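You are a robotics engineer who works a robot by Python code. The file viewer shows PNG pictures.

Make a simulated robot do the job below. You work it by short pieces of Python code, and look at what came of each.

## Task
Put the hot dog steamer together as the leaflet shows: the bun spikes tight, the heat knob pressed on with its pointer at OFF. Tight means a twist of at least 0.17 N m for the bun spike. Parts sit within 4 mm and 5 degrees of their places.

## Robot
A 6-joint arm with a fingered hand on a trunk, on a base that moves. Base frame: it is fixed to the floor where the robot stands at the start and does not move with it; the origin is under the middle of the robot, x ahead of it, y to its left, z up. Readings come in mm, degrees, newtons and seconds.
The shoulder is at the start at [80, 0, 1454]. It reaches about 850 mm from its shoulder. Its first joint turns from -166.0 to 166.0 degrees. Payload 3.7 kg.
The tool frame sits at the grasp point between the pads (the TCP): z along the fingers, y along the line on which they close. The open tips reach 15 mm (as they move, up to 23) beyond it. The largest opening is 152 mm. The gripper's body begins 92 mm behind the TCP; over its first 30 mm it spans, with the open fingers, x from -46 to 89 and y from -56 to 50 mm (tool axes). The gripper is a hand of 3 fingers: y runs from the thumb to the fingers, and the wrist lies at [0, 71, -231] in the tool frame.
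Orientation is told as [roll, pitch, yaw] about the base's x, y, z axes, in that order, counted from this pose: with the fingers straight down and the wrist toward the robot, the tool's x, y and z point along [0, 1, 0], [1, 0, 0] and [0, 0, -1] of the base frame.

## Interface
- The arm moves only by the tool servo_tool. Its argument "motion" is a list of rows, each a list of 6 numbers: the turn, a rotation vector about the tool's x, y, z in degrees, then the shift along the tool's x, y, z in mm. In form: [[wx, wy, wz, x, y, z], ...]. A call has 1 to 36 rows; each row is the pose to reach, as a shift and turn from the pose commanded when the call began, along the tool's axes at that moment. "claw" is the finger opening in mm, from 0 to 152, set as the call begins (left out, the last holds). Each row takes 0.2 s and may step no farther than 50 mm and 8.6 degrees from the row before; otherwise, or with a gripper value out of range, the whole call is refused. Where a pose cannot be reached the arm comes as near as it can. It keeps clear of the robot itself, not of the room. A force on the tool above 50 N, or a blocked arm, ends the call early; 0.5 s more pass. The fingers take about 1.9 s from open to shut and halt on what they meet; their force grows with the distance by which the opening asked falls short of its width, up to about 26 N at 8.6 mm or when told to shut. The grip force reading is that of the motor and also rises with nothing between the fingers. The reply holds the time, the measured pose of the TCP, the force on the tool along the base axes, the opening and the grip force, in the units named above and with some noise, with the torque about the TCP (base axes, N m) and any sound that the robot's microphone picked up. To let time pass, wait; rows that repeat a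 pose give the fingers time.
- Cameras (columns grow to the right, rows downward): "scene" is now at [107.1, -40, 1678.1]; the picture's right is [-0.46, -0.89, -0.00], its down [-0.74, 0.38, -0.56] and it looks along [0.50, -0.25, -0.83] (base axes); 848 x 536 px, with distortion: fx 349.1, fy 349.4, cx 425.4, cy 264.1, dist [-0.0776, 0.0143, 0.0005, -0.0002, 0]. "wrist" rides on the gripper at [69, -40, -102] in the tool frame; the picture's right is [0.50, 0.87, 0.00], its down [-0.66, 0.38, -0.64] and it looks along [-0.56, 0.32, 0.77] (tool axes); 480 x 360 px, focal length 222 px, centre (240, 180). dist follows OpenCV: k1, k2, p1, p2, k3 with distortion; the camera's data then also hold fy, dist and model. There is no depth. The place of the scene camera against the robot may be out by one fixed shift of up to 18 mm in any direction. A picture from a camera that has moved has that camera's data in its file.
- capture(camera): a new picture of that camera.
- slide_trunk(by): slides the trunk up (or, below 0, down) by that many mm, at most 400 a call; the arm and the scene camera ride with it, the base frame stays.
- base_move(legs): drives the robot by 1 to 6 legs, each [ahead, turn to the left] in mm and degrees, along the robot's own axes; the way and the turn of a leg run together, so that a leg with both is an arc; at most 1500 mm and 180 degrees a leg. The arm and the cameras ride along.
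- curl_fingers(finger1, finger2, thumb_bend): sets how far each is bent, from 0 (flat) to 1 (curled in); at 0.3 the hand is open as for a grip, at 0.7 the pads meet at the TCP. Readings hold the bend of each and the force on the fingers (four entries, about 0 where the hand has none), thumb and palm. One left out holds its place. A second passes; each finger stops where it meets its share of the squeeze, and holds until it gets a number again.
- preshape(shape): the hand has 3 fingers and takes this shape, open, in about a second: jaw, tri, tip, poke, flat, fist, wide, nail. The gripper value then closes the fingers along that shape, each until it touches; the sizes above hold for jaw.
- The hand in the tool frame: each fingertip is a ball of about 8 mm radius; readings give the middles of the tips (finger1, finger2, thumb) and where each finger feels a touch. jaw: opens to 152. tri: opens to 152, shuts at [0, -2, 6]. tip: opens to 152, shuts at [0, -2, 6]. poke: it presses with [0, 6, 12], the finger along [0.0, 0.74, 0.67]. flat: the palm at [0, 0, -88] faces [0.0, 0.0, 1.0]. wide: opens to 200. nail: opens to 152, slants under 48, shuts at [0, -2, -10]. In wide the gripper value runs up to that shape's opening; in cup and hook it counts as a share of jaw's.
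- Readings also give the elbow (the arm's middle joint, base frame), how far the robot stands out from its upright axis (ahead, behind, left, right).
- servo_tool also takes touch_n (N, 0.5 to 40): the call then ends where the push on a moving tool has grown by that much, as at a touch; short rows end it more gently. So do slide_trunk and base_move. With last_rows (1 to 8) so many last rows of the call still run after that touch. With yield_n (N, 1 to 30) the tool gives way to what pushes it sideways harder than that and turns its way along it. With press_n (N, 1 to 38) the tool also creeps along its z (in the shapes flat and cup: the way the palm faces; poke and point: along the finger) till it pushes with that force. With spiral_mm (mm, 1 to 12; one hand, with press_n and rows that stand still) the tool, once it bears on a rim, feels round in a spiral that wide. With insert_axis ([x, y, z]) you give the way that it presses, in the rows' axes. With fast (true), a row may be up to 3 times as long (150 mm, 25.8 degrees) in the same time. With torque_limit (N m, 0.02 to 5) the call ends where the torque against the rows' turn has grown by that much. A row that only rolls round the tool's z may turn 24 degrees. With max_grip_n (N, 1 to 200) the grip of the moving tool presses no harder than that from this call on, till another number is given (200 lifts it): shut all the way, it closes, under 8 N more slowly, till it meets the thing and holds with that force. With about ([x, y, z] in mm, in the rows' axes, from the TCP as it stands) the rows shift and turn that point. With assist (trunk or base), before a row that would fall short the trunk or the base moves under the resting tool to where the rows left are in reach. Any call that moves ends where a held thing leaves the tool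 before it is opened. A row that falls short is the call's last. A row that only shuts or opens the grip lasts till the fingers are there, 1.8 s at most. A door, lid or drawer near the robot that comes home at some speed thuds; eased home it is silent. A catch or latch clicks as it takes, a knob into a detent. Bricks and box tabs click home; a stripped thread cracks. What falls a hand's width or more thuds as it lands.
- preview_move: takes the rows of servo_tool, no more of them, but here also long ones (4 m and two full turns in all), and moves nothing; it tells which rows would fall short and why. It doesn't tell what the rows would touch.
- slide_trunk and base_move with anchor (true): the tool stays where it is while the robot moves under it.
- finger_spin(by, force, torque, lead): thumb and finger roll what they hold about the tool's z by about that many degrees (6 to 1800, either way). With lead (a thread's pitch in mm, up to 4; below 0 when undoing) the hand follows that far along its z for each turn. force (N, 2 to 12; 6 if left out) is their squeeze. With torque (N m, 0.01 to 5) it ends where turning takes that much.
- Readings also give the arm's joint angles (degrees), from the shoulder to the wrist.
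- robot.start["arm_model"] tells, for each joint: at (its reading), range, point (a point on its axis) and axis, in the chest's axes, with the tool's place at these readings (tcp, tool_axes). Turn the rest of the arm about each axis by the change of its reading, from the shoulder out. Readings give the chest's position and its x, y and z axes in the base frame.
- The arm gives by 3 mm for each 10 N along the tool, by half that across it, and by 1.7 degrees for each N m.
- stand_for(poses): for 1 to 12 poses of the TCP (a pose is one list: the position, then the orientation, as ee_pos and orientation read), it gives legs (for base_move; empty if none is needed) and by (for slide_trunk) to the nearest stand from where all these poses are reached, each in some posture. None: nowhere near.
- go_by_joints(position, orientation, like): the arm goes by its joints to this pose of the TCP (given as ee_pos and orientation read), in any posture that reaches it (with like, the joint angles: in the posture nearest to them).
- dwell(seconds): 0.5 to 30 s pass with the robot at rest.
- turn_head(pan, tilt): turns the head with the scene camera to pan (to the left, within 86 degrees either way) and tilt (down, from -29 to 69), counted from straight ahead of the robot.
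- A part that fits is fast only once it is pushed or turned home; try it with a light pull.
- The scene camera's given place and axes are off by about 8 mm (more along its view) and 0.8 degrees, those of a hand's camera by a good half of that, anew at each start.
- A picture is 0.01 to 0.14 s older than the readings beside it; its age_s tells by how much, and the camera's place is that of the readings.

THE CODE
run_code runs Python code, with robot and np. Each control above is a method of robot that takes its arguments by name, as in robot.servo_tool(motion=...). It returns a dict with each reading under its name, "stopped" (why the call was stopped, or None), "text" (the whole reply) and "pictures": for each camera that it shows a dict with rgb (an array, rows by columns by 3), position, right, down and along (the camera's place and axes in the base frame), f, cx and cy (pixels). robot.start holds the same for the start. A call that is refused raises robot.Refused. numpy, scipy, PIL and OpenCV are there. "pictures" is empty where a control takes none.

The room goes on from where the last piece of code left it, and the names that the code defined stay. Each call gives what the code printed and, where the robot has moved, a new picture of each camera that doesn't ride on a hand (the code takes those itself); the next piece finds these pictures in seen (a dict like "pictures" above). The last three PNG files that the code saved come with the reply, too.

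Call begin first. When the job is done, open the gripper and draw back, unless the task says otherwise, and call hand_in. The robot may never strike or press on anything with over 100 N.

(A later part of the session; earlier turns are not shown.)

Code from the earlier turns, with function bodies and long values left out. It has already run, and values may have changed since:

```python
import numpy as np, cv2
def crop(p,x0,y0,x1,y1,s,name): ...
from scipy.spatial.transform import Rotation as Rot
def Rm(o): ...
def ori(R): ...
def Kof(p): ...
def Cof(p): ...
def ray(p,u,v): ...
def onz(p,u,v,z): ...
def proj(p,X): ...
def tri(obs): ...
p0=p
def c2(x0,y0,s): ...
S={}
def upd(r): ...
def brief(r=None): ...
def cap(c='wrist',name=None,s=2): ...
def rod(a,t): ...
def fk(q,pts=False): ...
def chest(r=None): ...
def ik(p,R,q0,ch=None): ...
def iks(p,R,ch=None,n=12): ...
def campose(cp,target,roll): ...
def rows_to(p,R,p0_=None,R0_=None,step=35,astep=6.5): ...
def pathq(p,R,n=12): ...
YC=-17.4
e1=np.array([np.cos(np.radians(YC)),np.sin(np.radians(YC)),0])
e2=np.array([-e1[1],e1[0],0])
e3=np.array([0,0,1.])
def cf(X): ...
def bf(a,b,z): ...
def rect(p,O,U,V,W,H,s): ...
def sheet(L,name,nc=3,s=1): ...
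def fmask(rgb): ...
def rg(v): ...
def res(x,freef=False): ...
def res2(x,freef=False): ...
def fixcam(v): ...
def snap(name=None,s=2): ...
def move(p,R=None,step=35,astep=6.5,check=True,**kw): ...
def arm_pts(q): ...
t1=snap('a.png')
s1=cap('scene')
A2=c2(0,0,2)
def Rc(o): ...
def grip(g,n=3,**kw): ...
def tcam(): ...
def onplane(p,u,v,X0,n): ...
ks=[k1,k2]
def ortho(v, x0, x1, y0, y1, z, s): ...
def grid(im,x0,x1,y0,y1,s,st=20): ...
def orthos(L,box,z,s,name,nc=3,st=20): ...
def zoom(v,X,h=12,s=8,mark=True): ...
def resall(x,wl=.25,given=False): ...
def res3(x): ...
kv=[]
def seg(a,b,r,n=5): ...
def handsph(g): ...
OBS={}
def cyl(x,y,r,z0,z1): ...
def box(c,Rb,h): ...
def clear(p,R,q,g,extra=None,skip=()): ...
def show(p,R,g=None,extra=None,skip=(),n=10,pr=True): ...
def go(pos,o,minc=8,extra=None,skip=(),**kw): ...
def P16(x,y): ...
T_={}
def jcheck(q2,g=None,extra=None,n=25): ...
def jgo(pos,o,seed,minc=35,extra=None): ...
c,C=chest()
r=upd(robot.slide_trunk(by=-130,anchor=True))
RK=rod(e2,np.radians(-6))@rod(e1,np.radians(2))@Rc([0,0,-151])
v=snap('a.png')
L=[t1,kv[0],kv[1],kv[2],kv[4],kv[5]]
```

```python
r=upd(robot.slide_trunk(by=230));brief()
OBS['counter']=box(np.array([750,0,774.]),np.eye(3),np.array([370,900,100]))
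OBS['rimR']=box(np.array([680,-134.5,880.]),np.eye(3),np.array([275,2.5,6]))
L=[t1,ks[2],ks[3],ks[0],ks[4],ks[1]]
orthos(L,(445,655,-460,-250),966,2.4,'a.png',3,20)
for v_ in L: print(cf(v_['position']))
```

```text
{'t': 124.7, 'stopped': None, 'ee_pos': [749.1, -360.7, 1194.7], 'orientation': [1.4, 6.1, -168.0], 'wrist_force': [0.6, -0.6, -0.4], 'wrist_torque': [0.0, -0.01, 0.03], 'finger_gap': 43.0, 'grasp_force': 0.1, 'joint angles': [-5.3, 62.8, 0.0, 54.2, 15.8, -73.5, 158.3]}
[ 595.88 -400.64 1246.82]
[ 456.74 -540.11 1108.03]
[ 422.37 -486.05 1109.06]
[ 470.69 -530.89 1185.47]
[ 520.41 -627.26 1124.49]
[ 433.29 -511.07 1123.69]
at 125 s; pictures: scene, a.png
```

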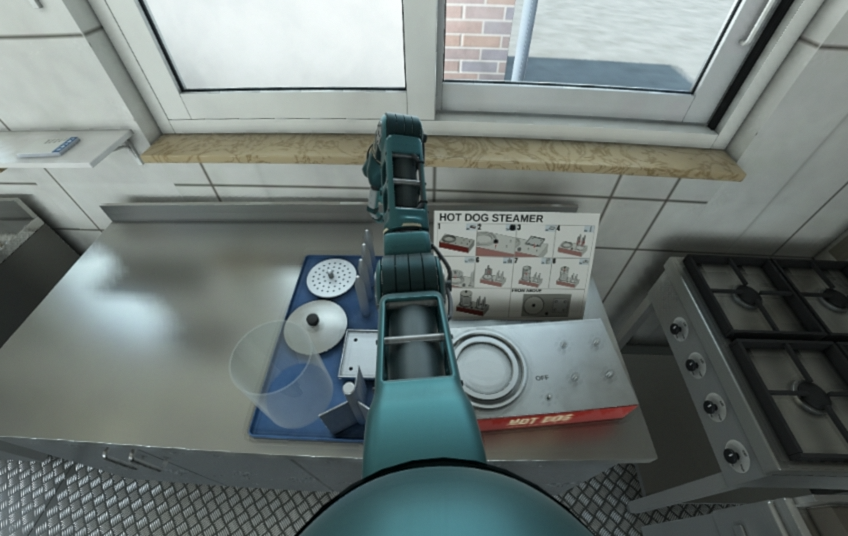

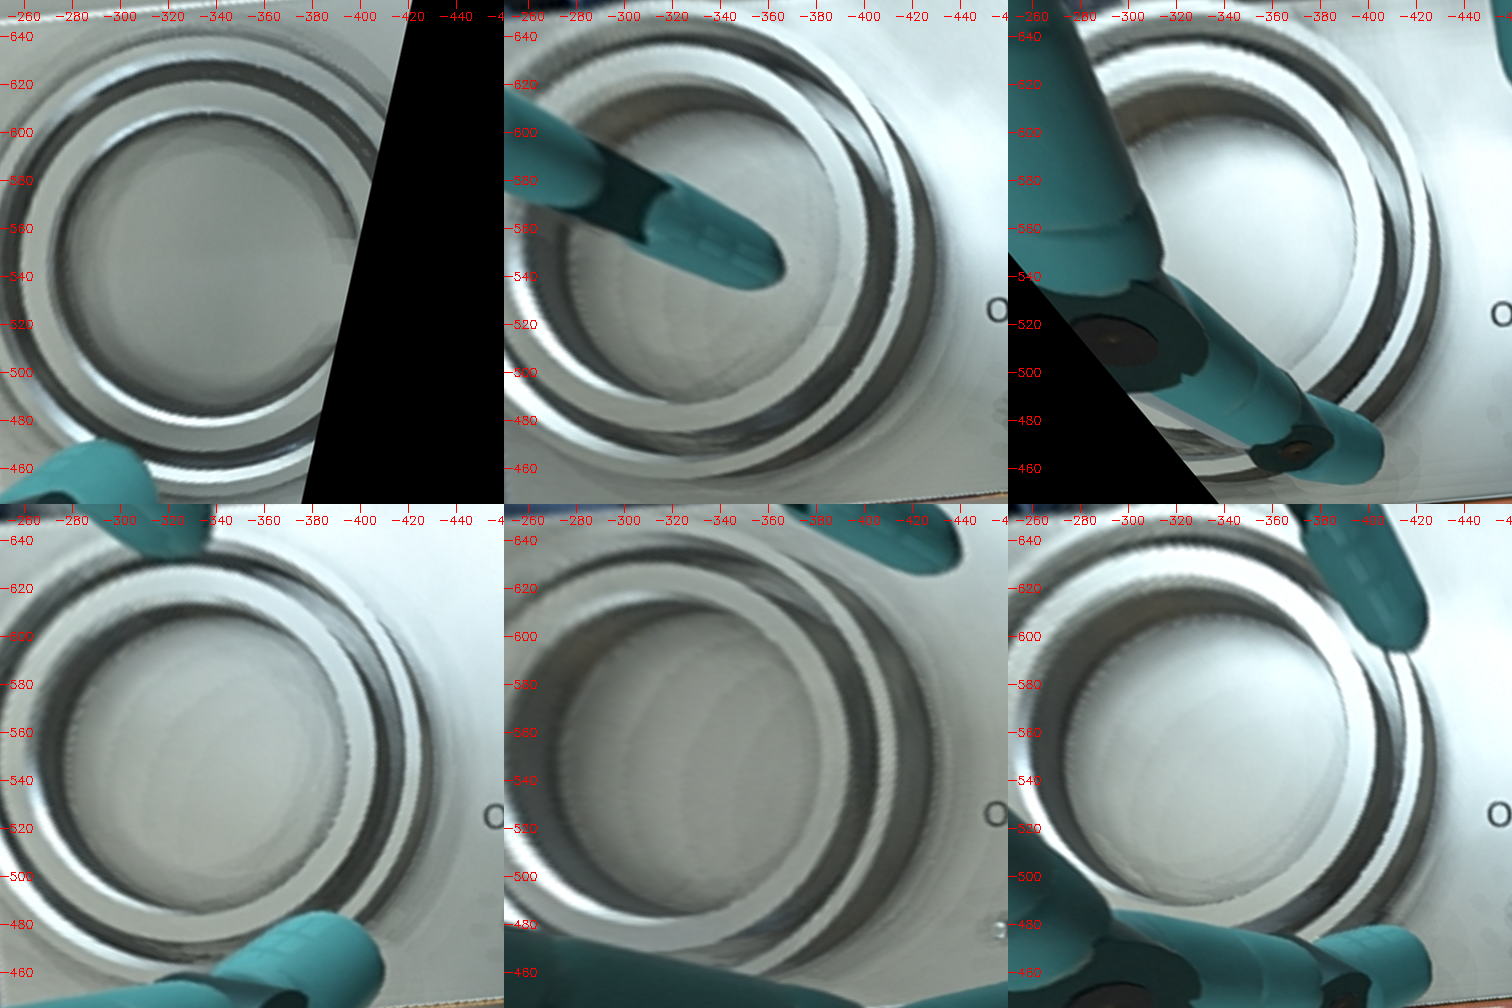

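```python
go((640,-330,1200),(0,10,-165))
jgo((640,-330,1200),(0,10,140),[6,36,0,115,-27,-105,-164])
r=upd(robot.base_move(legs=[[18,0]],touch_n=5));print(r['text'])
print(cf(np.r_[r['robot x, y, heading'][:2],0]))
```

```text
err 0.0 q [21, 37, 0, 115, 27, -106, 164] dq 11 {}
[   6.   37.    0.  115.  -27. -106. -164.] 0.0
range [ 639. -422. 1199.] [ 771. -272. 1328.] {}
{'t': 133.8, 'stopped': None, 'ee_pos': [511.4, -506.2, 1199.7], 'orientation': [0.1, 9.8, 122.8], 'wrist_force': [-0.6, -0.1, -0.1], 'wrist_torque': [0.0, -0.02, 0.0], 'finger_gap': 43.0, 'grasp_force': 0.0, 'joint angles': [6.4, 36.9, 0.0, 115.1, -27.0, -106.0, -164.0]}
t: 135.1
ee_pos: [528.0, -510.7, 1200.3]
orientation: [0.0, 9.9, 122.7]
wrist_force: [0.2, 0.3, 0.7]
wrist_torque: [0.03, 0.02, 0.01]
finger_gap: 43.0
grasp_force: 0.1
shape: tip
bend: [0.58, 0.59, 0.59]
finger forces: [0.1, 0.0, 0.0, 0.0, 0.1, 0.0]
fingertips: [[26.3, 15.3, 6.4], [-25.4, 15.0, 6.0], [0.8, -30.1, 6.0]]
joint angles: [6.4, 36.8, 0.0, 115.2, -26.9, -106.0, -163.9]
elbow: [328.7, -360.8, 1198.6]
trunk travel left (down, up): [-813.0, 27.0]
robot x, y, heading: [36.4, -250.3, -16.0]
stands out: [600.0, 268.0, 304.0, 304.0]
chest position: [34.7, -247.8, 1453.4]
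chest axes: [[0.9604, -0.2785, 0.0015], [0.2785, 0.9604, 0.0], [-0.0015, 0.0004, 1.0]]
head pan, tilt: [0.0, 48.0]
[ 109.58 -227.96    0.  ]
at 135 s; pictures: scene
```

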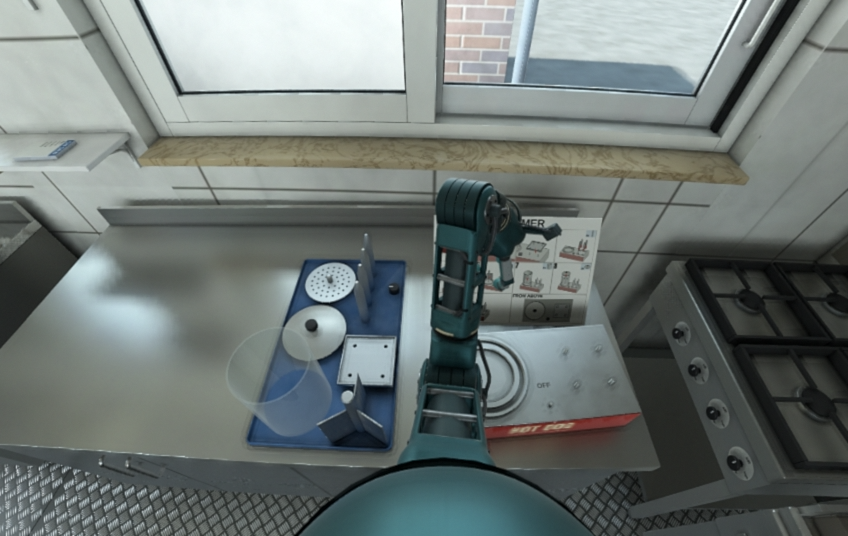

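```python
c,C=chest()
for dz in (-100,-150,-200):
 for psi in (175,):
  for tx,ty in ((0,12),(0,16),(0,20),(4,16),(4,20)):
    R=rod(e2,np.radians(-ty))@rod(e1,np.radians(tx))@Rc([0,0,psi]);p=bf(909,-32,990)-R[:,2]*6
    q,e=ik(p,R,[-10,50,0,50,-20,-70,-150],(c+[0,0,dz],C))
    S['r']['chest position']=c+[0,0,dz]
    cl=clear(p,R,q,44,skip=('sp3',));S['r']['chest position']=c
    print(dz,psi,tx,ty,q.round(),round(e),{k:v_ for k,v_ in cl.items() if v_[0]<40})
```

```text
-100 175 0 12 [ -17.   69.    0.   14.  -32.  -31. -138.] 34 {'sp2': (21, 'h11')}
-100 175 0 16 [ -17.   69.    0.   14.  -37.  -29. -133.] 26 {'sp2': (19, 'h3')}
-100 175 0 20 [ -17.   68.    0.   14.  -43.  -27. -127.] 18 {'sp1': (33, 'h54'), 'sp2': (17, 'h3')}
-100 175 4 16 [ -16.   69.    0.   14.  -30.  -27. -137.] 22 {'sp2': (22, 'h11')}
-100 175 4 20 [ -16.   68.    0.   14.  -36.  -25. -131.] 14 {'sp1': (32, 'h54'), 'sp2': (22, 'h11')}
-150 175 0 12 [ -17.   74.    0.   14.  -28.  -37. -142.] 26 {'sp2': (21, 'h11')}
-150 175 0 16 [ -17.   73.    0.   14.  -32.  -35. -139.] 17 {'sp2': (19, 'h3')}
-150 175 0 20 [ -18.   73.    0.   14.  -37.  -33. -134.] 9 {'sp1': (33, 'h54'), 'sp2': (17, 'h3')}
-150 175 4 16 [ -16.   73.    0.   14.  -26.  -33. -142.] 14 {'sp2': (22, 'h11')}
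-150 175 4 20 [ -16.   73.    0.   14.  -30.  -31. -138.] 5 {'sp1': (32, 'h54'), 'sp2': (22, 'h11')}
-200 175 0 12 [ -17.   79.    0.   14.  -25.  -42. -146.] 21 {'sp2': (21, 'h11')}
-200 175 0 16 [ -17.   78.    0.   14.  -29.  -40. -143.] 12 {'sp2': (19, 'h3')}
-200 175 0 20 [ -18.   78.    0.   14.  -33.  -38. -139.] 3 {'sp1': (33, 'h54'), 'sp2': (17, 'h3')}
-200 175 4 16 [ -16.   78.    0.   14.  -23.  -38. -146.] 8 {'sp2': (22, 'h11')}
-200 175 4 20 [ -16.   75.    0.   19.  -25.  -39. -145.] 0 {'sp1': (32, 'h54'), 'sp2': (22, 'h11')}
at 135 s; pictures: none, as the robot has not moved
```

```python
def basecf(): return cf(np.r_[S['r']['robot x, y, heading'][:2],0])[:2],S['r']['robot x, y, heading'][2]-YC
def drive(xc,yc,hc=0):
    (x,y),h=basecf();a=np.degrees(np.arctan2(yc-y,xc-x));d=np.hypot(yc-y,xc-x)
    wrap=lambda t:(t+180)%360-180
    if abs(wrap(a-h))>100: a=wrap(a+180);d=-d
    r=upd(robot.base_move(legs=[[0,float(wrap(a-h))],[float(d),0],[0,float(wrap(hc-a))]]))
    print(r['stopped'],basecf(),cf(S['p']));return r
go((640,-260,1230),(0,25,140))
print([cf(P).round() for P in arm_pts(np.array(S['r']['joint angles']))])
drive(106,-55,0)
```

```text
err 0.0 q [-10, 31, 0, 127, -46, -101, -163] dq 2 {}
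[array([ 189., -223., 1550.]), array([ 189., -223., 1452.]), array([ 391., -181., 1178.]), array([ 453., -168., 1243.]), array([ 517., -155., 1409.]), array([ 566., -195., 1379.]), array([ 641., -258., 1229.])]
None (array([104.49, -51.51]), 0.0) [ 638.05  -95.15 1229.3 ]
at 145 s; pictures: scene
```

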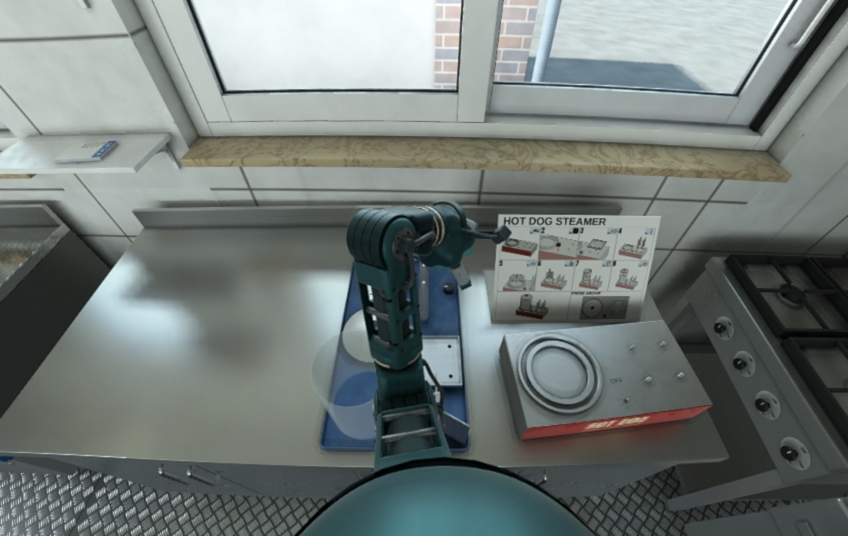

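```python
r=upd(robot.base_move(legs=[[12,0]],touch_n=5));print(r['stopped'],basecf())
def trial(p,R,dz,seed,g=44,skip=(),extra=None,lim=40):
    c,C=chest();q,e=ik(p,R,seed,(c+[0,0,dz],C))
    S['r']['chest position']=c+[0,0,dz]
    try: cl=clear(p,R,q,g,extra,skip)
    finally: S['r']['chest position']=c
    return q.round().astype(int).tolist(),round(e),{k:v_ for k,v_ in cl.items() if v_[0]<lim}
for dz in (-150,-200,-230):
 for psi in (165,170):
  for tx,ty in ((0,10),(0,13),(0,16)):
    R=rod(e2,np.radians(-ty))@rod(e1,np.radians(tx))@Rc([0,0,psi]);p=bf(909,-32,990)-R[:,2]*6
    print(dz,psi,tx,ty,trial(p,R,dz,[0,50,0,50,-20,-70,-150],skip=('sp3',),lim=80))
```

```text
None (array([119.4 , -54.28]), 0.1999999999999993)
-150 165 0 10 ([-3, 75, 0, 14, -19, -42, -152], 1, {'sill': (67, 'h65'), 'sp1': (48, 'h5'), 'sp2': (13, 'h11')})
-150 165 0 13 ([-4, 66, 0, 33, -17, -49, -155], 0, {'sill': (74, 'h65'), 'sp1': (45, 'h4'), 'sp2': (13, 'h11'), 'glass': (58, 'arm'), 'divpost': (72, 'arm')})
-150 165 0 16 ([-4, 62, 0, 42, -17, -50, -155], 0, {'sill': (79, 'h34'), 'sp1': (41, 'h52'), 'sp2': (13, 'h4'), 'glass': (35, 'arm'), 'divpost': (45, 'arm')})
-150 170 0 10 ([-3, 74, 0, 17, -13, -43, -161], 0, {'sill': (66, 'h67'), 'sp1': (52, 'h54'), 'sp2': (17, 'h11')})
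-150 170 0 13 ([-3, 65, 0, 35, -12, -49, -162], 0, {'sill': (73, 'h67'), 'sp1': (46, 'h54'), 'sp2': (17, 'h4'), 'glass': (55, 'arm'), 'divpost': (67, 'arm')})
-150 170 0 16 ([-3, 61, 0, 44, -12, -50, -163], 0, {'sill': (78, 'h34'), 'sp1': (41, 'h54'), 'sp2': (16, 'h3'), 'glass': (34, 'arm'), 'divpost': (41, 'arm')})
-200 165 0 10 ([-3, 74, 0, 27, -15, -54, -157], 0, {'sill': (67, 'h65'), 'sp1': (48, 'h5'), 'sp2': (13, 'h11'), 'glass': (56, 'arm'), 'divpost': (68, 'arm')})
-200 165 0 13 ([-4, 68, 0, 39, -15, -57, -158], 0, {'sill': (74, 'h65'), 'sp1': (45, 'h4'), 'sp2': (13, 'h11'), 'glass': (25, 'arm'), 'divpost': (41, 'arm')})
-200 165 0 16 ([-4, 64, 0, 47, -15, -58, -158], 0, {'sill': (79, 'h34'), 'sp1': (41, 'h52'), 'sp2': (13, 'h4'), 'glass': (7, 'arm'), 'divpost': (20, 'arm'), 'divfin': (63, 'arm')})
-200 170 0 10 ([-3, 73, 0, 30, -11, -54, -164], 0, {'sill': (66, 'h67'), 'sp1': (52, 'h54'), 'sp2': (17, 'h11'), 'glass': (52, 'arm'), 'divpost': (63, 'arm')})
-200 170 0 13 ([-3, 68, 0, 41, -11, -57, -164], 0, {'sill': (73, 'h67'), 'sp1': (46, 'h54'), 'sp2': (17, 'h4'), 'glass': (24, 'arm'), 'divpost': (37, 'arm')})
-200 170 0 16 ([-3, 64, 0, 48, -11, -57, -165], 0, {'sill': (78, 'h34'), 'sp1': (41, 'h54'), 'sp2': (16, 'h3'), 'glass': (7, 'arm'), 'divpost': (17, 'arm'), 'divfin': (60, 'arm')})
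-230 165 0 10 ([-3, 76, 0, 29, -15, -58, -158], 0, {'sill': (67, 'h65'), 'sp1': (48, 'h5'), 'sp2': (13, 'h11'), 'glass': (40, 'arm'), 'divpost': (48, 'arm')})
-230 165 0 13 ([-4, 71, 0, 41, -14, -61, -159], 0, {'sill': (74, 'h65'), 'sp1': (45, 'h4'), 'sp2': (13, 'h11'), 'glass': (12, 'arm'), 'divpost': (22, 'arm'), 'divfin': (70, 'arm')})
-230 165 0 16 ([-4, 67, 0, 48, -15, -61, -159], 0, {'sill': (79, 'h34'), 'sp1': (41, 'h52'), 'sp2': (13, 'h4'), 'glass': (-3, 'arm'), 'divpost': (3, 'arm'), 'divfin': (46, 'arm')})
-230 170 0 10 ([-3, 75, 0, 31, -10, -58, -165], 0, {'sill': (66, 'h67'), 'sp1': (52, 'h54'), 'sp2': (17, 'h11'), 'glass': (37, 'arm'), 'divpost': (43, 'arm')})
-230 170 0 13 ([-3, 70, 0, 42, -10, -60, -165], 0, {'sill': (73, 'h67'), 'sp1': (46, 'h54'), 'sp2': (17, 'h4'), 'glass': (12, 'arm'), 'divpost': (18, 'arm'), 'divfin': (66, 'arm')})
-230 170 0 16 ([-3, 66, 0, 50, -10, -61, -165], 0, {'sill': (78, 'h34'), 'sp1': (41, 'h54'), 'sp2': (16, 'h3'), 'glass': (-2, 'arm'), 'divpost': (1, 'arm'), 'divfin': (44, 'arm')})
at 146 s; pictures: scene
```

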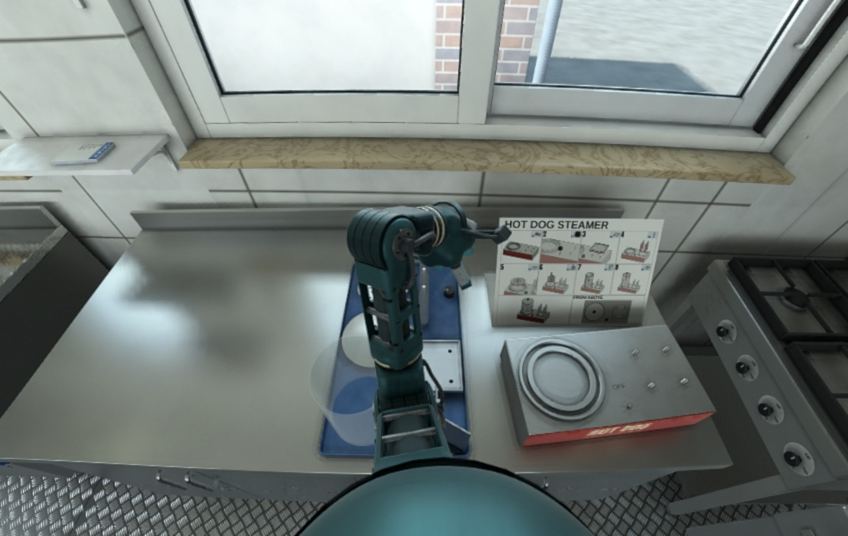

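```python
s3=cap('scene')
for a,b,c_ in [((142,163),(181,167),(130,116)),((745,181),(793,184),(716,72))]:
    X,e=tri([(s1,*a),(s3,*b),(p0,*c_)]);print(cf(X),e)
RS=rod(e2,np.radians(-13))@Rc([0,0,169])
go((800,-50,1160),RS)
v=snap('a.png');sv=[v]
```

```text
[1134.58  688.55 1132.  ] [0.3, 0.8, 0.8]
[ 1094.95 -1183.11  1120.36] [0.4, 1.7, 1.7]
err 0.0 q [-2, 43, 0, 87, -9, -78, -169] dq 6 {}
at 148 s; pictures: scene, a.png
```

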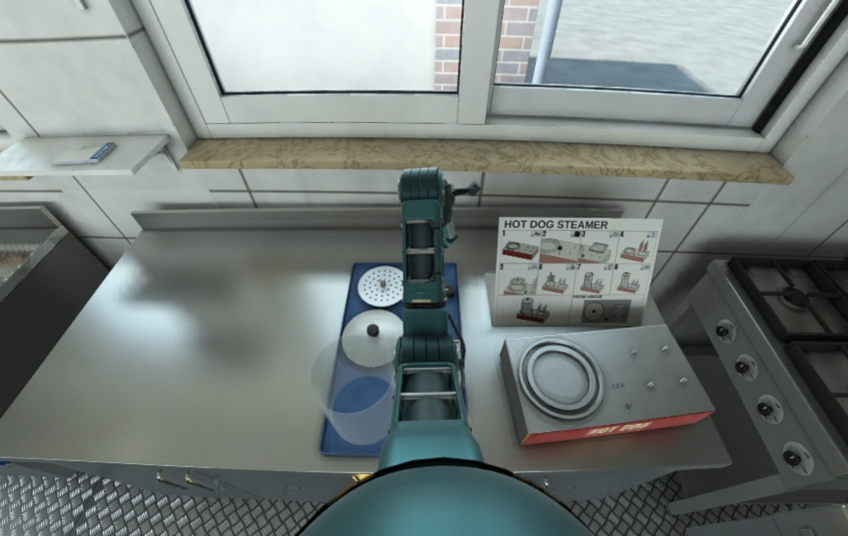

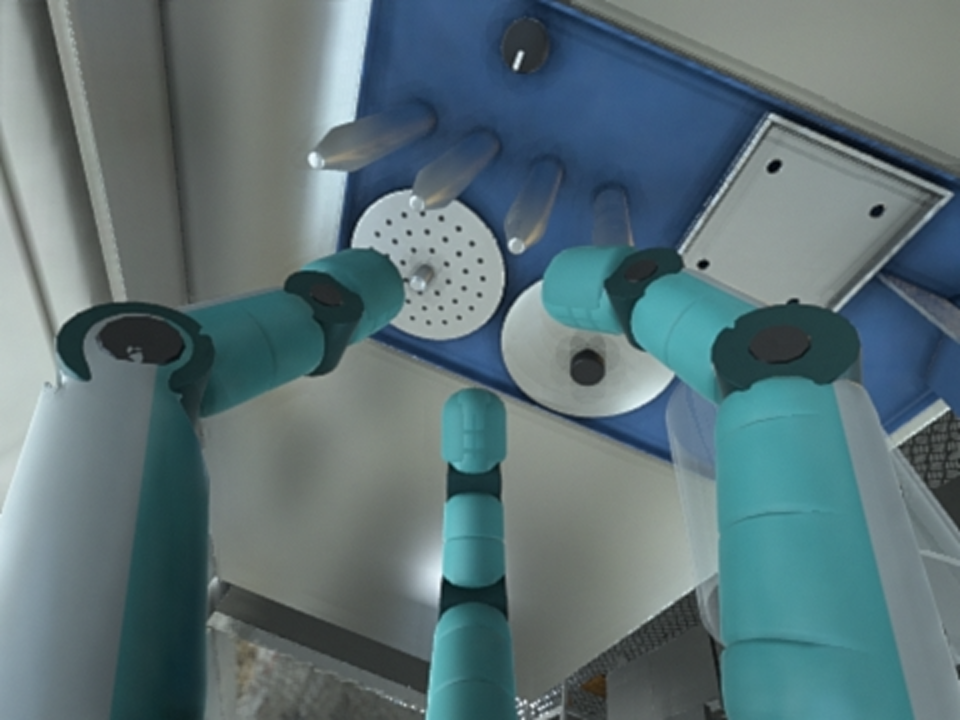

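```python
OBS['sill']=box(np.array([1220,0,1130.]),np.eye(3),np.array([150,1300,30]))
for n,(u,vv) in dict(s3=(316,160),s2=(416,203),s1=(516,245)).items(): print(n,cf(onz(v,*A2(u,vv),1039)),T_[n])
for n,(u,vv) in dict(h1=(774,166),h2=(877,211),h4=(703,264)).items(): print(n,cf(onz(v,*A2(u,vv),888)),T_[n])
go((905,-32,1146),RS)
r=upd(robot.slide_trunk(by=-80));brief()
v=snap('a.png');sv.append(v);print(cf(S['p']))
```

```text
s3 [ 907.48  -34.88 1039.  ] [ 909.99  -31.8  1038.03]
s2 [ 852.81  -34.75 1039.  ] [ 852.89  -33.86 1038.96]
s1 [ 797.41  -35.12 1039.  ] [ 797.78  -34.34 1039.21]
h1 [ 650.33 -101.98  888.  ] [ 651.58 -100.06  887.47]
h2 [ 569.28 -102.32  888.  ] [ 570.73 -100.99  888.49]
h4 [650.01 -21.65 888.  ] [651.23 -19.15 887.79]
err 0.0 q [-3, 66, 0, 34, -13, -48, -161] dq 10 {}
{'t': 151.4, 'stopped': None, 'ee_pos': [854.8, -298.9, 1066.9], 'orientation': [-2.4, 12.9, 151.7], 'wrist_force': [-0.3, 0.8, -0.6], 'wrist_torque': [0.07, 0.04, -0.03], 'finger_gap': 43.0, 'grasp_force': 0.1, 'joint angles': [-3.2, 65.3, 0.0, 34.8, -12.9, -48.5, -161.1]}
[ 904.16  -30.72 1065.  ]
at 152 s; pictures: scene, a.png
```

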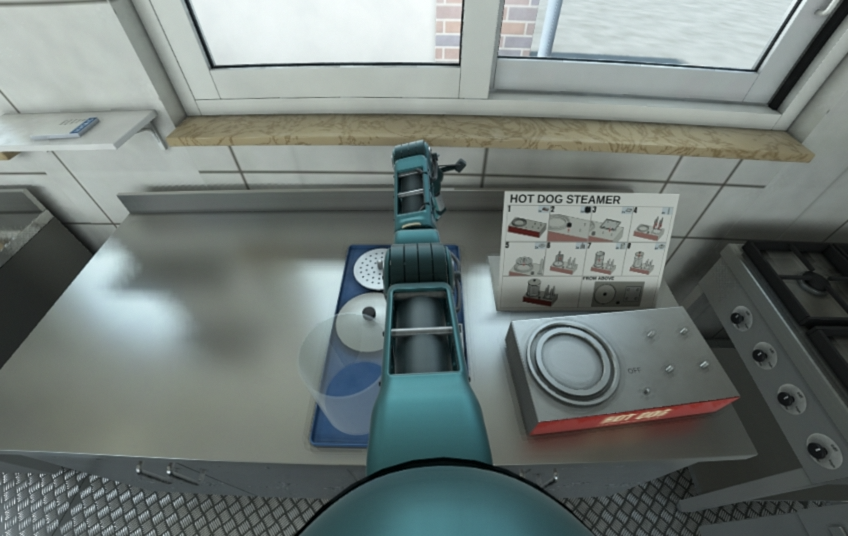

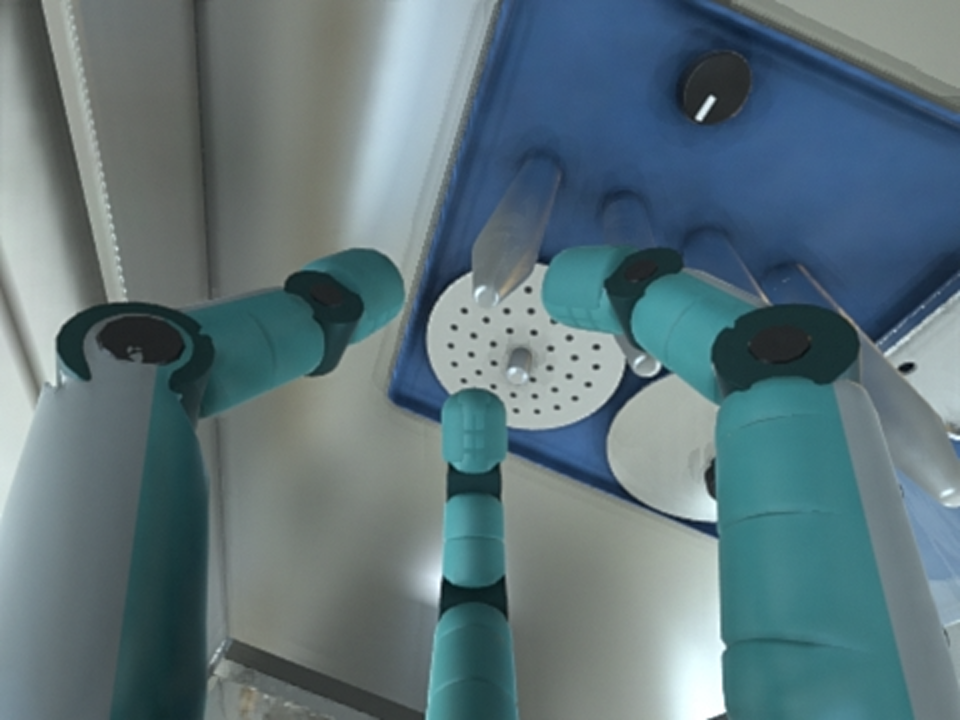

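```python
X,e=tri([(sv[0],*A2(316,160)),(sv[1],*A2(486,296))]);print(cf(X),e, cf(onz(sv[1],*A2(486,296),1039)))
X2,e=tri([(sv[0],*A2(416,203)),(sv[1],*A2(646,366))]);print(cf(X2),e)
sp=cf(onz(sv[1],*A2(486,296),1039))
def goc(pos,o,tol=.8,n=2,**kw):
    r=go(pos,o,**kw)
    for k in range(n):
        if r['stopped']: break
        R=S['R'] if o is None else (Rc(o) if len(np.shape(o))==1 else o)
        if np.linalg.norm(S['p']-bf(*pos))<tol and Rot.from_matrix(S['R'].T@R).magnitude()<.005: break
        r=move(bf(*pos),R,check=False)
    return r
tg=np.array([sp[0],sp[1],1066])-cf(RS[:,2])*[6,6,0]
goc(tg,RS,skip=('sp3',));print(cf(S['p']))
r=upd(robot.slide_trunk(by=-70,touch_n=2));brief();print(cf(S['p']))
v=snap('a.png');sv.append(v)
```

```text
[ 907.43  -34.91 1039.11] [0.0, 0.0] [ 907.43  -34.84 1039.  ]
[ 852.37  -35.49 1040.77] [0.0, 0.0]
err 0.0 q [-3, 67, 0, 32, -13, -47, -161] dq 1 {'sp2': (21, 'h15')}
[ 908.    -33.61 1066.1 ]
{'t': 158.6, 'stopped': None, 'ee_pos': [855.8, -302.6, 995.6], 'orientation': [-2.9, 12.9, 151.7], 'wrist_force': [-0.2, 0.6, 0.0], 'wrist_torque': [-0.01, 0.02, 0.02], 'finger_gap': 43.0, 'grasp_force': 0.0, 'joint angles': [-2.7, 66.5, 0.0, 31.8, -12.3, -46.6, -161.1]}
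[907.13 -32.83 995.6 ]
at 159 s; pictures: scene, a.png
```

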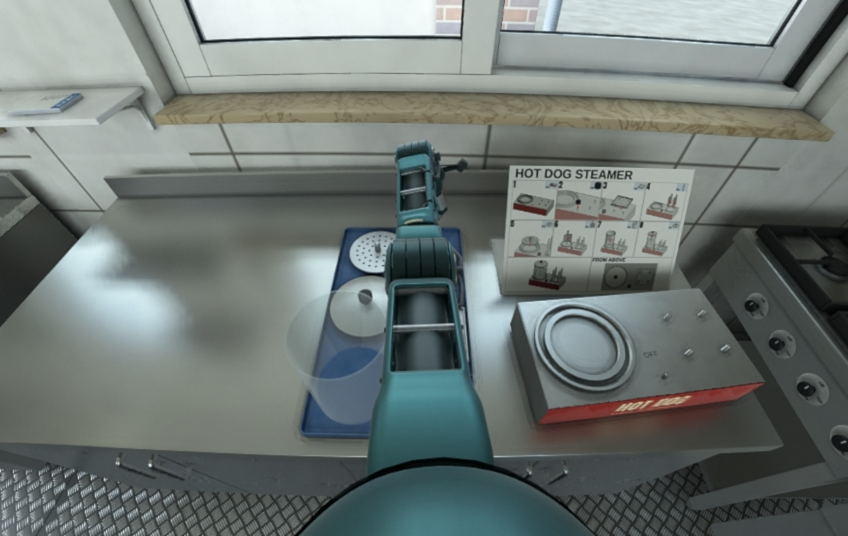

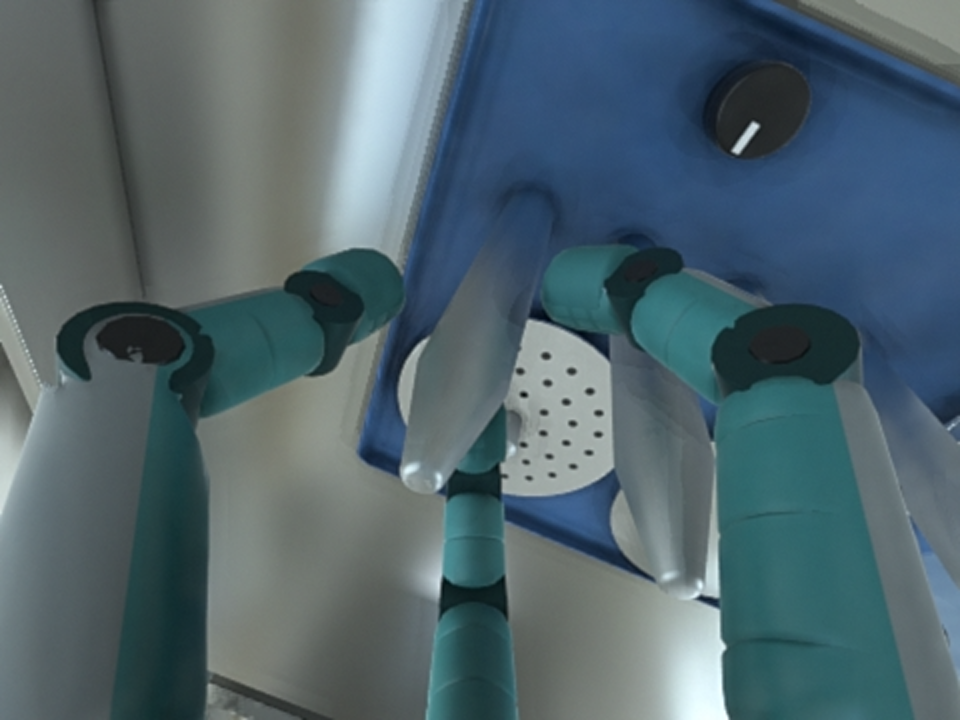

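```python
print(cf(onz(v,*A2(422,478),1039.5)))
move(bf(906,-34.8,995.6),RS,check=False);print(cf(S['p']))
r=grip(0,n=1,max_grip_n=6);brief();print(r['fingertips'],r['finger forces'])
r=grip(0,n=3,max_grip_n=14);brief();print(r['fingertips'],r['finger forces'])
v=snap('a.png');sv.append(v)
```

```text
[ 907.74  -34.03 1039.5 ]
[905.35 -35.17 994.7 ]
{'t': 161.4, 'stopped': None, 'ee_pos': [853.6, -304.2, 994.8], 'orientation': [-2.4, 12.8, 151.2], 'wrist_force': [0.5, 0.2, 1.3], 'wrist_torque': [0.04, 0.01, 0.01], 'finger_gap': 20.8, 'grasp_force': 4.5, 'joint angles': [-2.8, 65.8, 0.0, 33.3, -13.2, -47.5, -160.7]}
[[16.2, 8.2, 5.8], [-17.0, 10.3, 5.8], [-0.2, -17.9, 5.9]] [3.6, 4.3, 0.1, 0.1, 4.0, 0.1]
{'t': 162.6, 'stopped': None, 'ee_pos': [853.6, -304.3, 994.5], 'orientation': [-2.4, 12.7, 151.2], 'wrist_force': [-0.5, -0.6, 0.5], 'wrist_torque': [-0.02, 0.03, 0.01], 'finger_gap': 20.4, 'grasp_force': 13.9, 'joint angles': [-2.8, 65.8, 0.0, 33.2, -13.2, -47.5, -160.7]}
[[15.5, 9.8, 5.7], [-15.7, 9.0, 5.9], [0.1, -17.6, 5.8]] [11.2, 11.5, 0.0, 0.0, 11.4, 0.1]
at 163 s; pictures: scene, a.png
```

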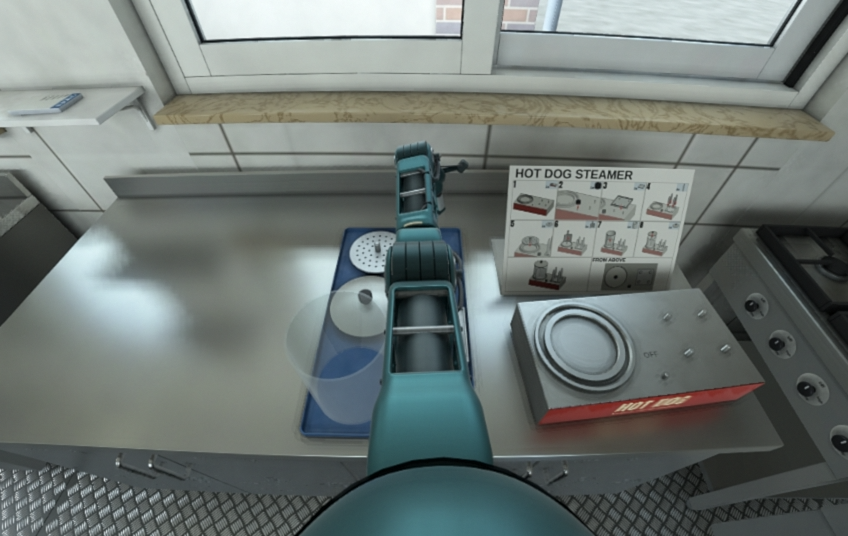

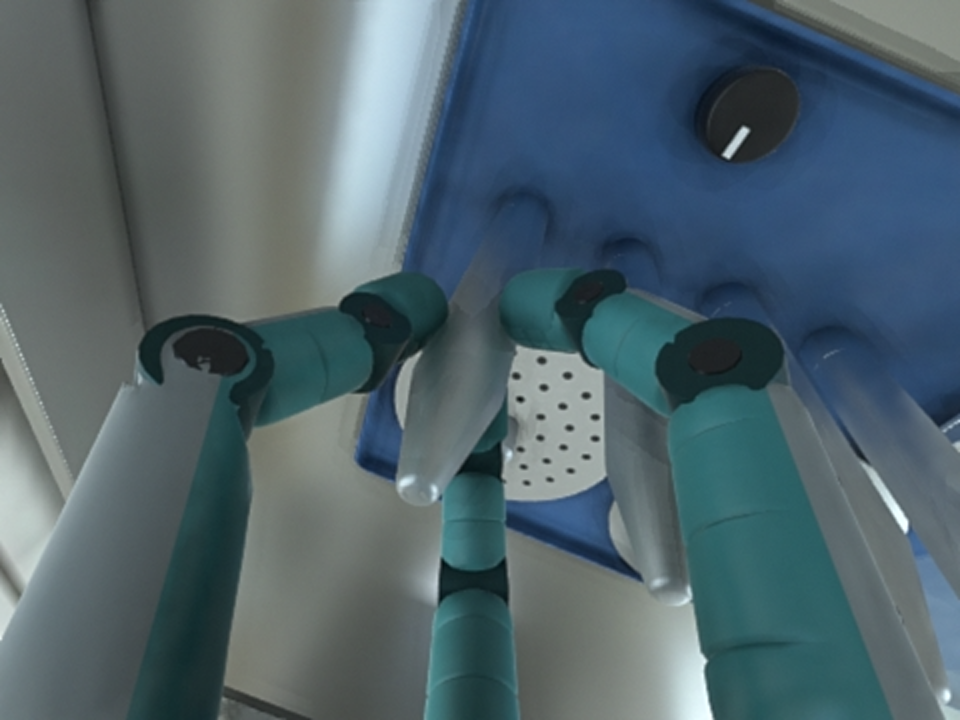

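```python
g0=v
r=upd(robot.slide_trunk(by=150));brief();print(r['text'][:300])
del OBS['sp3']
v=snap('a.png');sv.append(v);brief();print(S['r'].get('mean force'))
sheet([g0['rgb'][70:270,170:310],v['rgb'][70:270,170:310]],'b.png',2,4)
```

```text
{'t': 165.5, 'stopped': None, 'ee_pos': [854.4, -304.6, 1142.8], 'orientation': [-2.4, 12.8, 151.2], 'wrist_force': [-0.5, 0.1, -1.7], 'wrist_torque': [0.0, -0.01, 0.02], 'finger_gap': 20.2, 'grasp_force': 14.1, 'joint angles': [-2.8, 66.0, 0.0, 33.0, -13.1, -47.7, -160.7]}
t: 165.5
ee_pos: [854.4, -304.6, 1142.8]
orientation: [-2.4, 12.8, 151.2]
wrist_force: [-0.5, 0.1, -1.7]
wrist_torque: [0.0, -0.01, 0.02]
finger_gap: 20.2
grasp_force: 14.1
shape: tip
bend: [0.66, 0.65, 0.65]
finger forces: [11.6, 12.0, 0.1, 0.0, 12.5, 0.0]
fingertips: [[15.5, 9.8, 5.7], [-15.7, 9.0
{'t': 166.0, 'stopped': None, 'ee_pos': [854.1, -303.6, 1144.8], 'orientation': [-2.4, 12.8, 151.2], 'wrist_force': [-0.9, 0.3, -2.1], 'wrist_torque': [0.01, 0.01, 0.0], 'finger_gap': 20.2, 'grasp_force': 13.9, 'joint angles': [-2.8, 66.3, 0.0, 32.8, -13.1, -47.7, -160.7]}
[0.02, 0.18, -1.51]
at 166 s; pictures: scene, a.png, b.png
```

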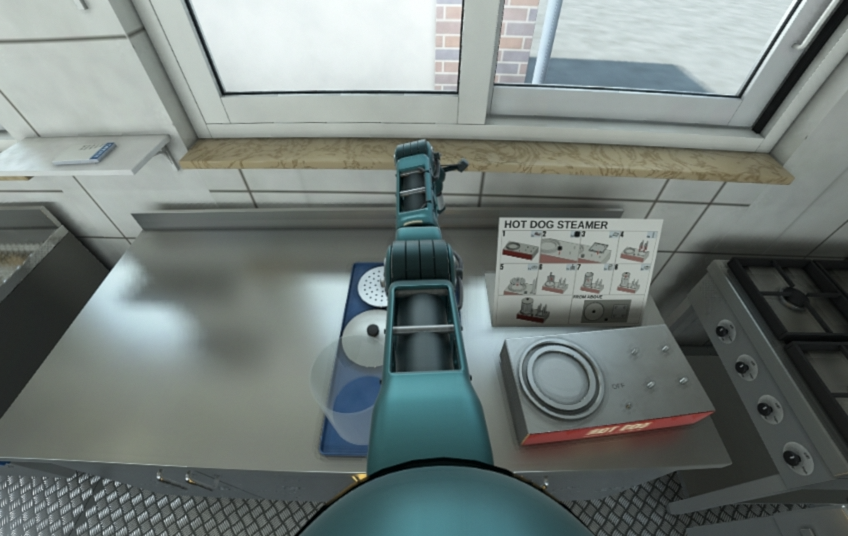

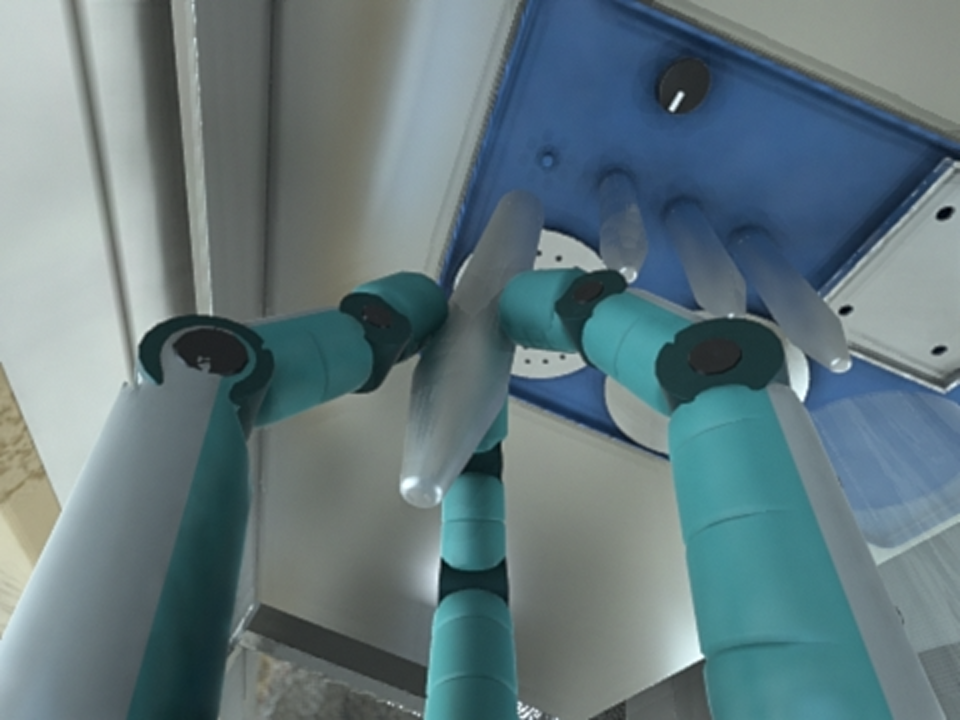

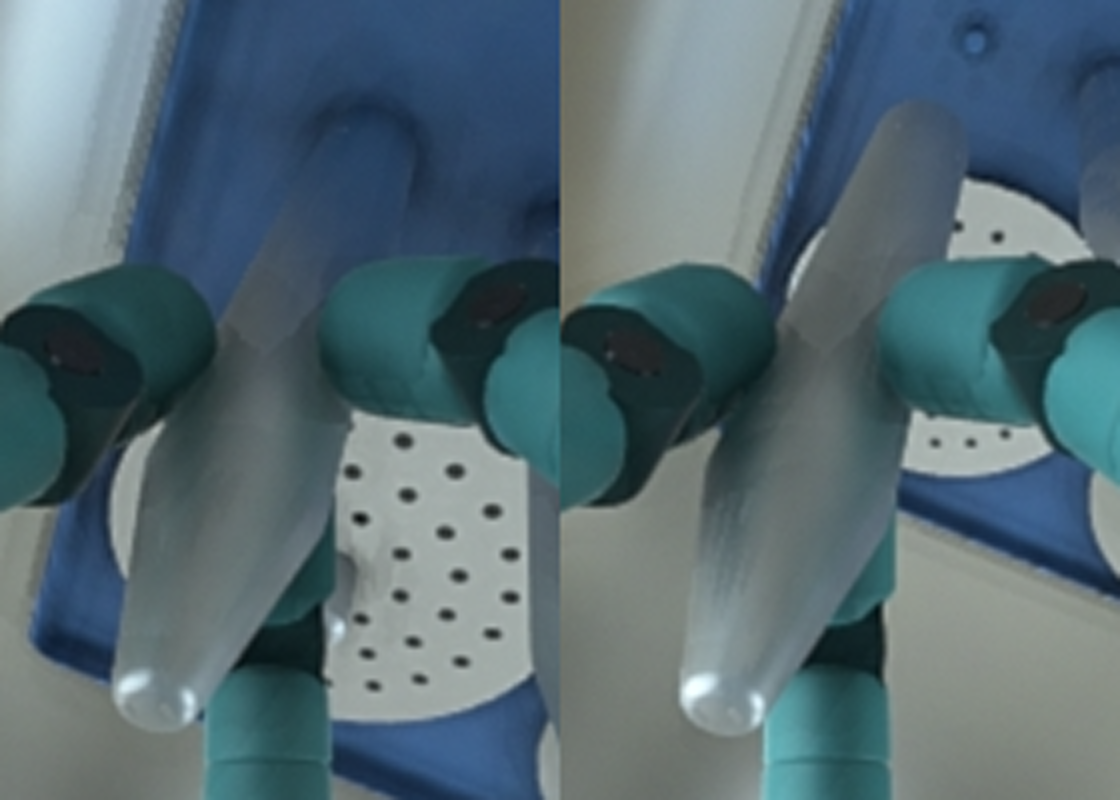

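```python
ax=g0['tR'].T@np.array([0,0,-1.]);G6=np.array([0,0,6.])
def spike_extra(ax): return np.array(seg(G6-ax*40,G6+ax*102,11,10))
EX=spike_extra(ax)
def yawed(R,a): return rod(e3,np.radians(a))@R
RG0=g0['tR'].copy()
go((890,-70,1175),yawed(RG0,-5),extra=EX)
go((740,-150,1175),yawed(RG0,-22),extra=EX)
go((580,-339,1125),yawed(RG0,-44),extra=EX)
v=snap('a.png');sv.append(v);print(cf(S['p']))
sheet([g0['rgb'][70:270,170:310],v['rgb'][70:270,170:310]],'b.png',2,4)
```

```text
err 0.0 q [0, 62, 0, 49, -13, -60, -161] dq 3 {'sp2': (27, 'h89')}
err 0.0 q [5, 39, 0, 100, -20, -89, -160] dq 8 {'sp2': (35, 'h89')}
err 0.0 q [33, 24, 0, 117, -16, -90, -164] dq 3 {}
[ 575.42 -340.72 1126.6 ]
at 171 s; pictures: scene, a.png, b.png
```

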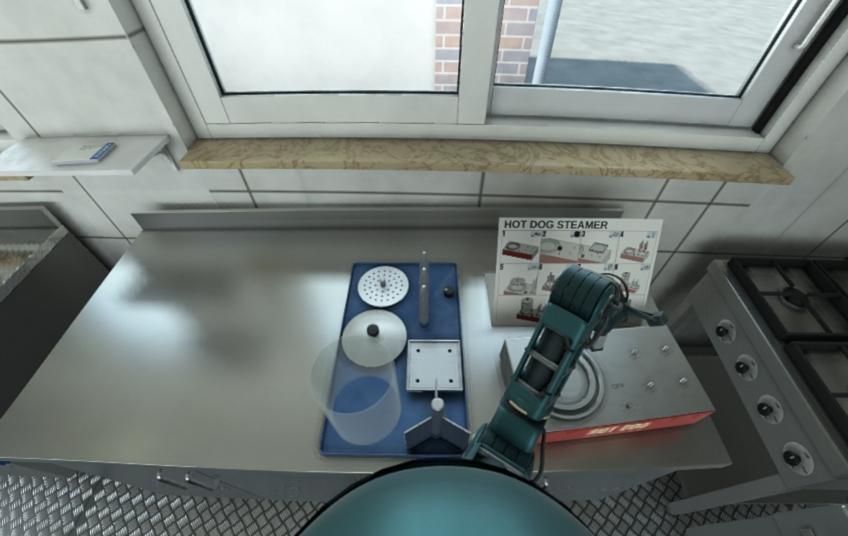

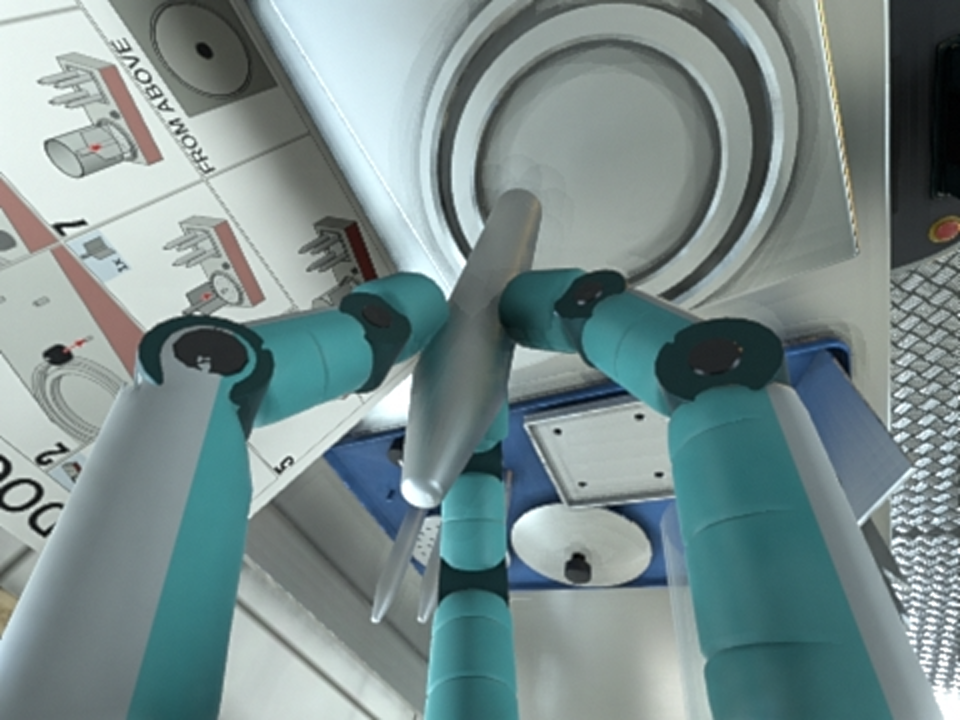

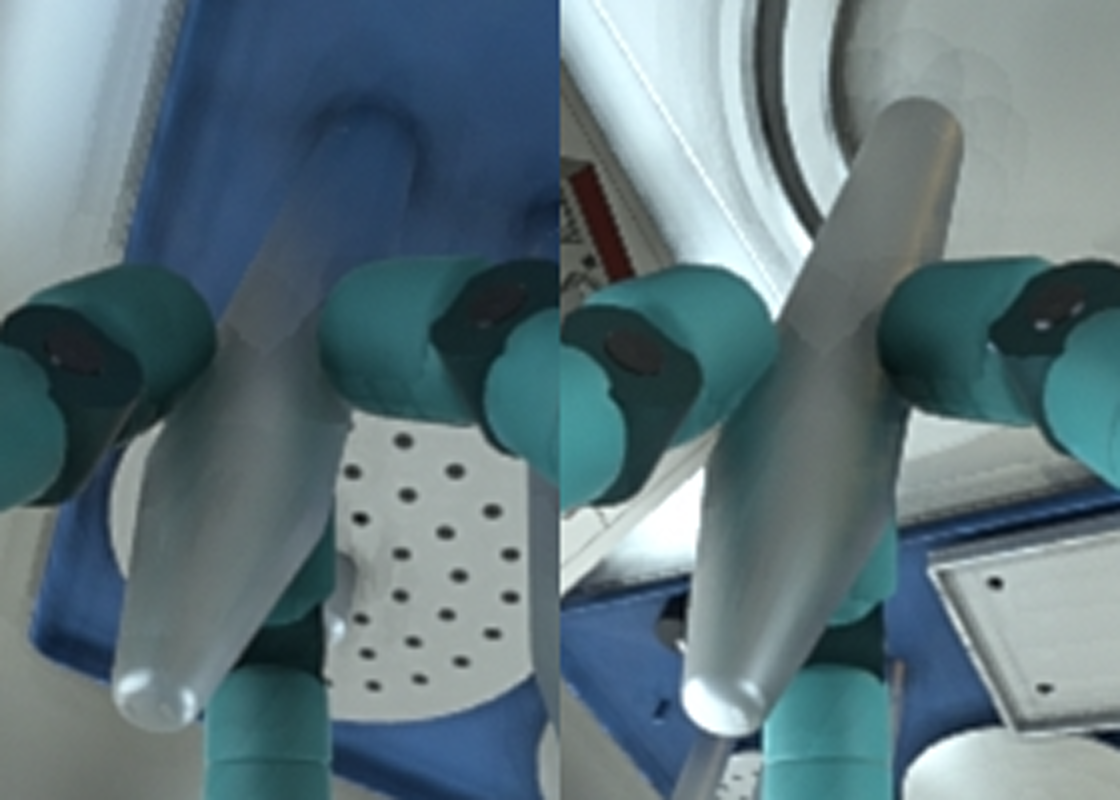

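```python
def tipdir(u,v_,L=51,G=G6):
    o,r=ray(tcam(),u,v_);b=(o-G)@r;c=(o-G)@(o-G)-L*L
    ts=-b+np.array([-1,1])*np.sqrt(max(b*b-c,0));D=[-(o+r*t-G)/L for t in ts]
    return max(D,key=lambda d:d[2])
def align(a,b):
    w_=np.cross(a,b);return rod(w_,np.arcsin(np.linalg.norm(w_))) if np.linalg.norm(w_)>1e-9 else np.eye(3)
Z=c2(170,70,4)
d0=tipdir(*Z(156,700));d1=tipdir(*Z(724-560,706));print(ax,d0,d1)
ax1=rod(np.cross(ax,[0,0,1.]),np.radians(1.3))@ax;print(ax1)
Rp=yawed(RG0,-44);Rp=align(Rp@ax1,np.array([0,0,-1.]))@Rp
goc((578,-339,1095),Rp,extra=EX,minc=0);print(cf(S['p']))
r=move(S['p']+[0,0,-25],Rp,step=1.5,touch_n=1.5,check=False);brief();print(cf(S['p']))
v=snap('a.png');print(S['r']['mean force'])
```

```text
[0.04 0.22 0.97] [0.06 0.2  0.98] [0.07 0.18 0.98]
[0.04 0.2  0.98]
err 0.0 q [33, 21, 0, 114, -16, -85, -163] dq 0 {'steamer': (10, 'h89')}
[ 576.68 -339.06 1093.8 ]
STOPPED stopped in row 9: the force on the tool changed by as much as was asked; the commanded pose now lies on the row's line, as far along as the tool got
{'t': 175.4, 'stopped': "stopped in row 9: the force on the tool changed by as much as was asked; the commanded pose now lies on the row's line, as far along as the tool got", 'ee_pos': [449.3, -494.8, 1084.6], 'orientation': [-1.8, 11.6, 107.2], 'wrist_force': [-0.1, -0.5, -2.2], 'wrist_torque': [0.0, 0.0, 0.01], 'finger_gap': 20.2, 'grasp_force': 14.4, 'joint angles': [32.4, 20.0, 0.0, 113.1, -16.9, -83.8, -162.1]}
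[ 576.71 -337.8  1084.6 ]
[-0.03, 0.38, -1.83]
at 176 s; pictures: scene, a.png
```

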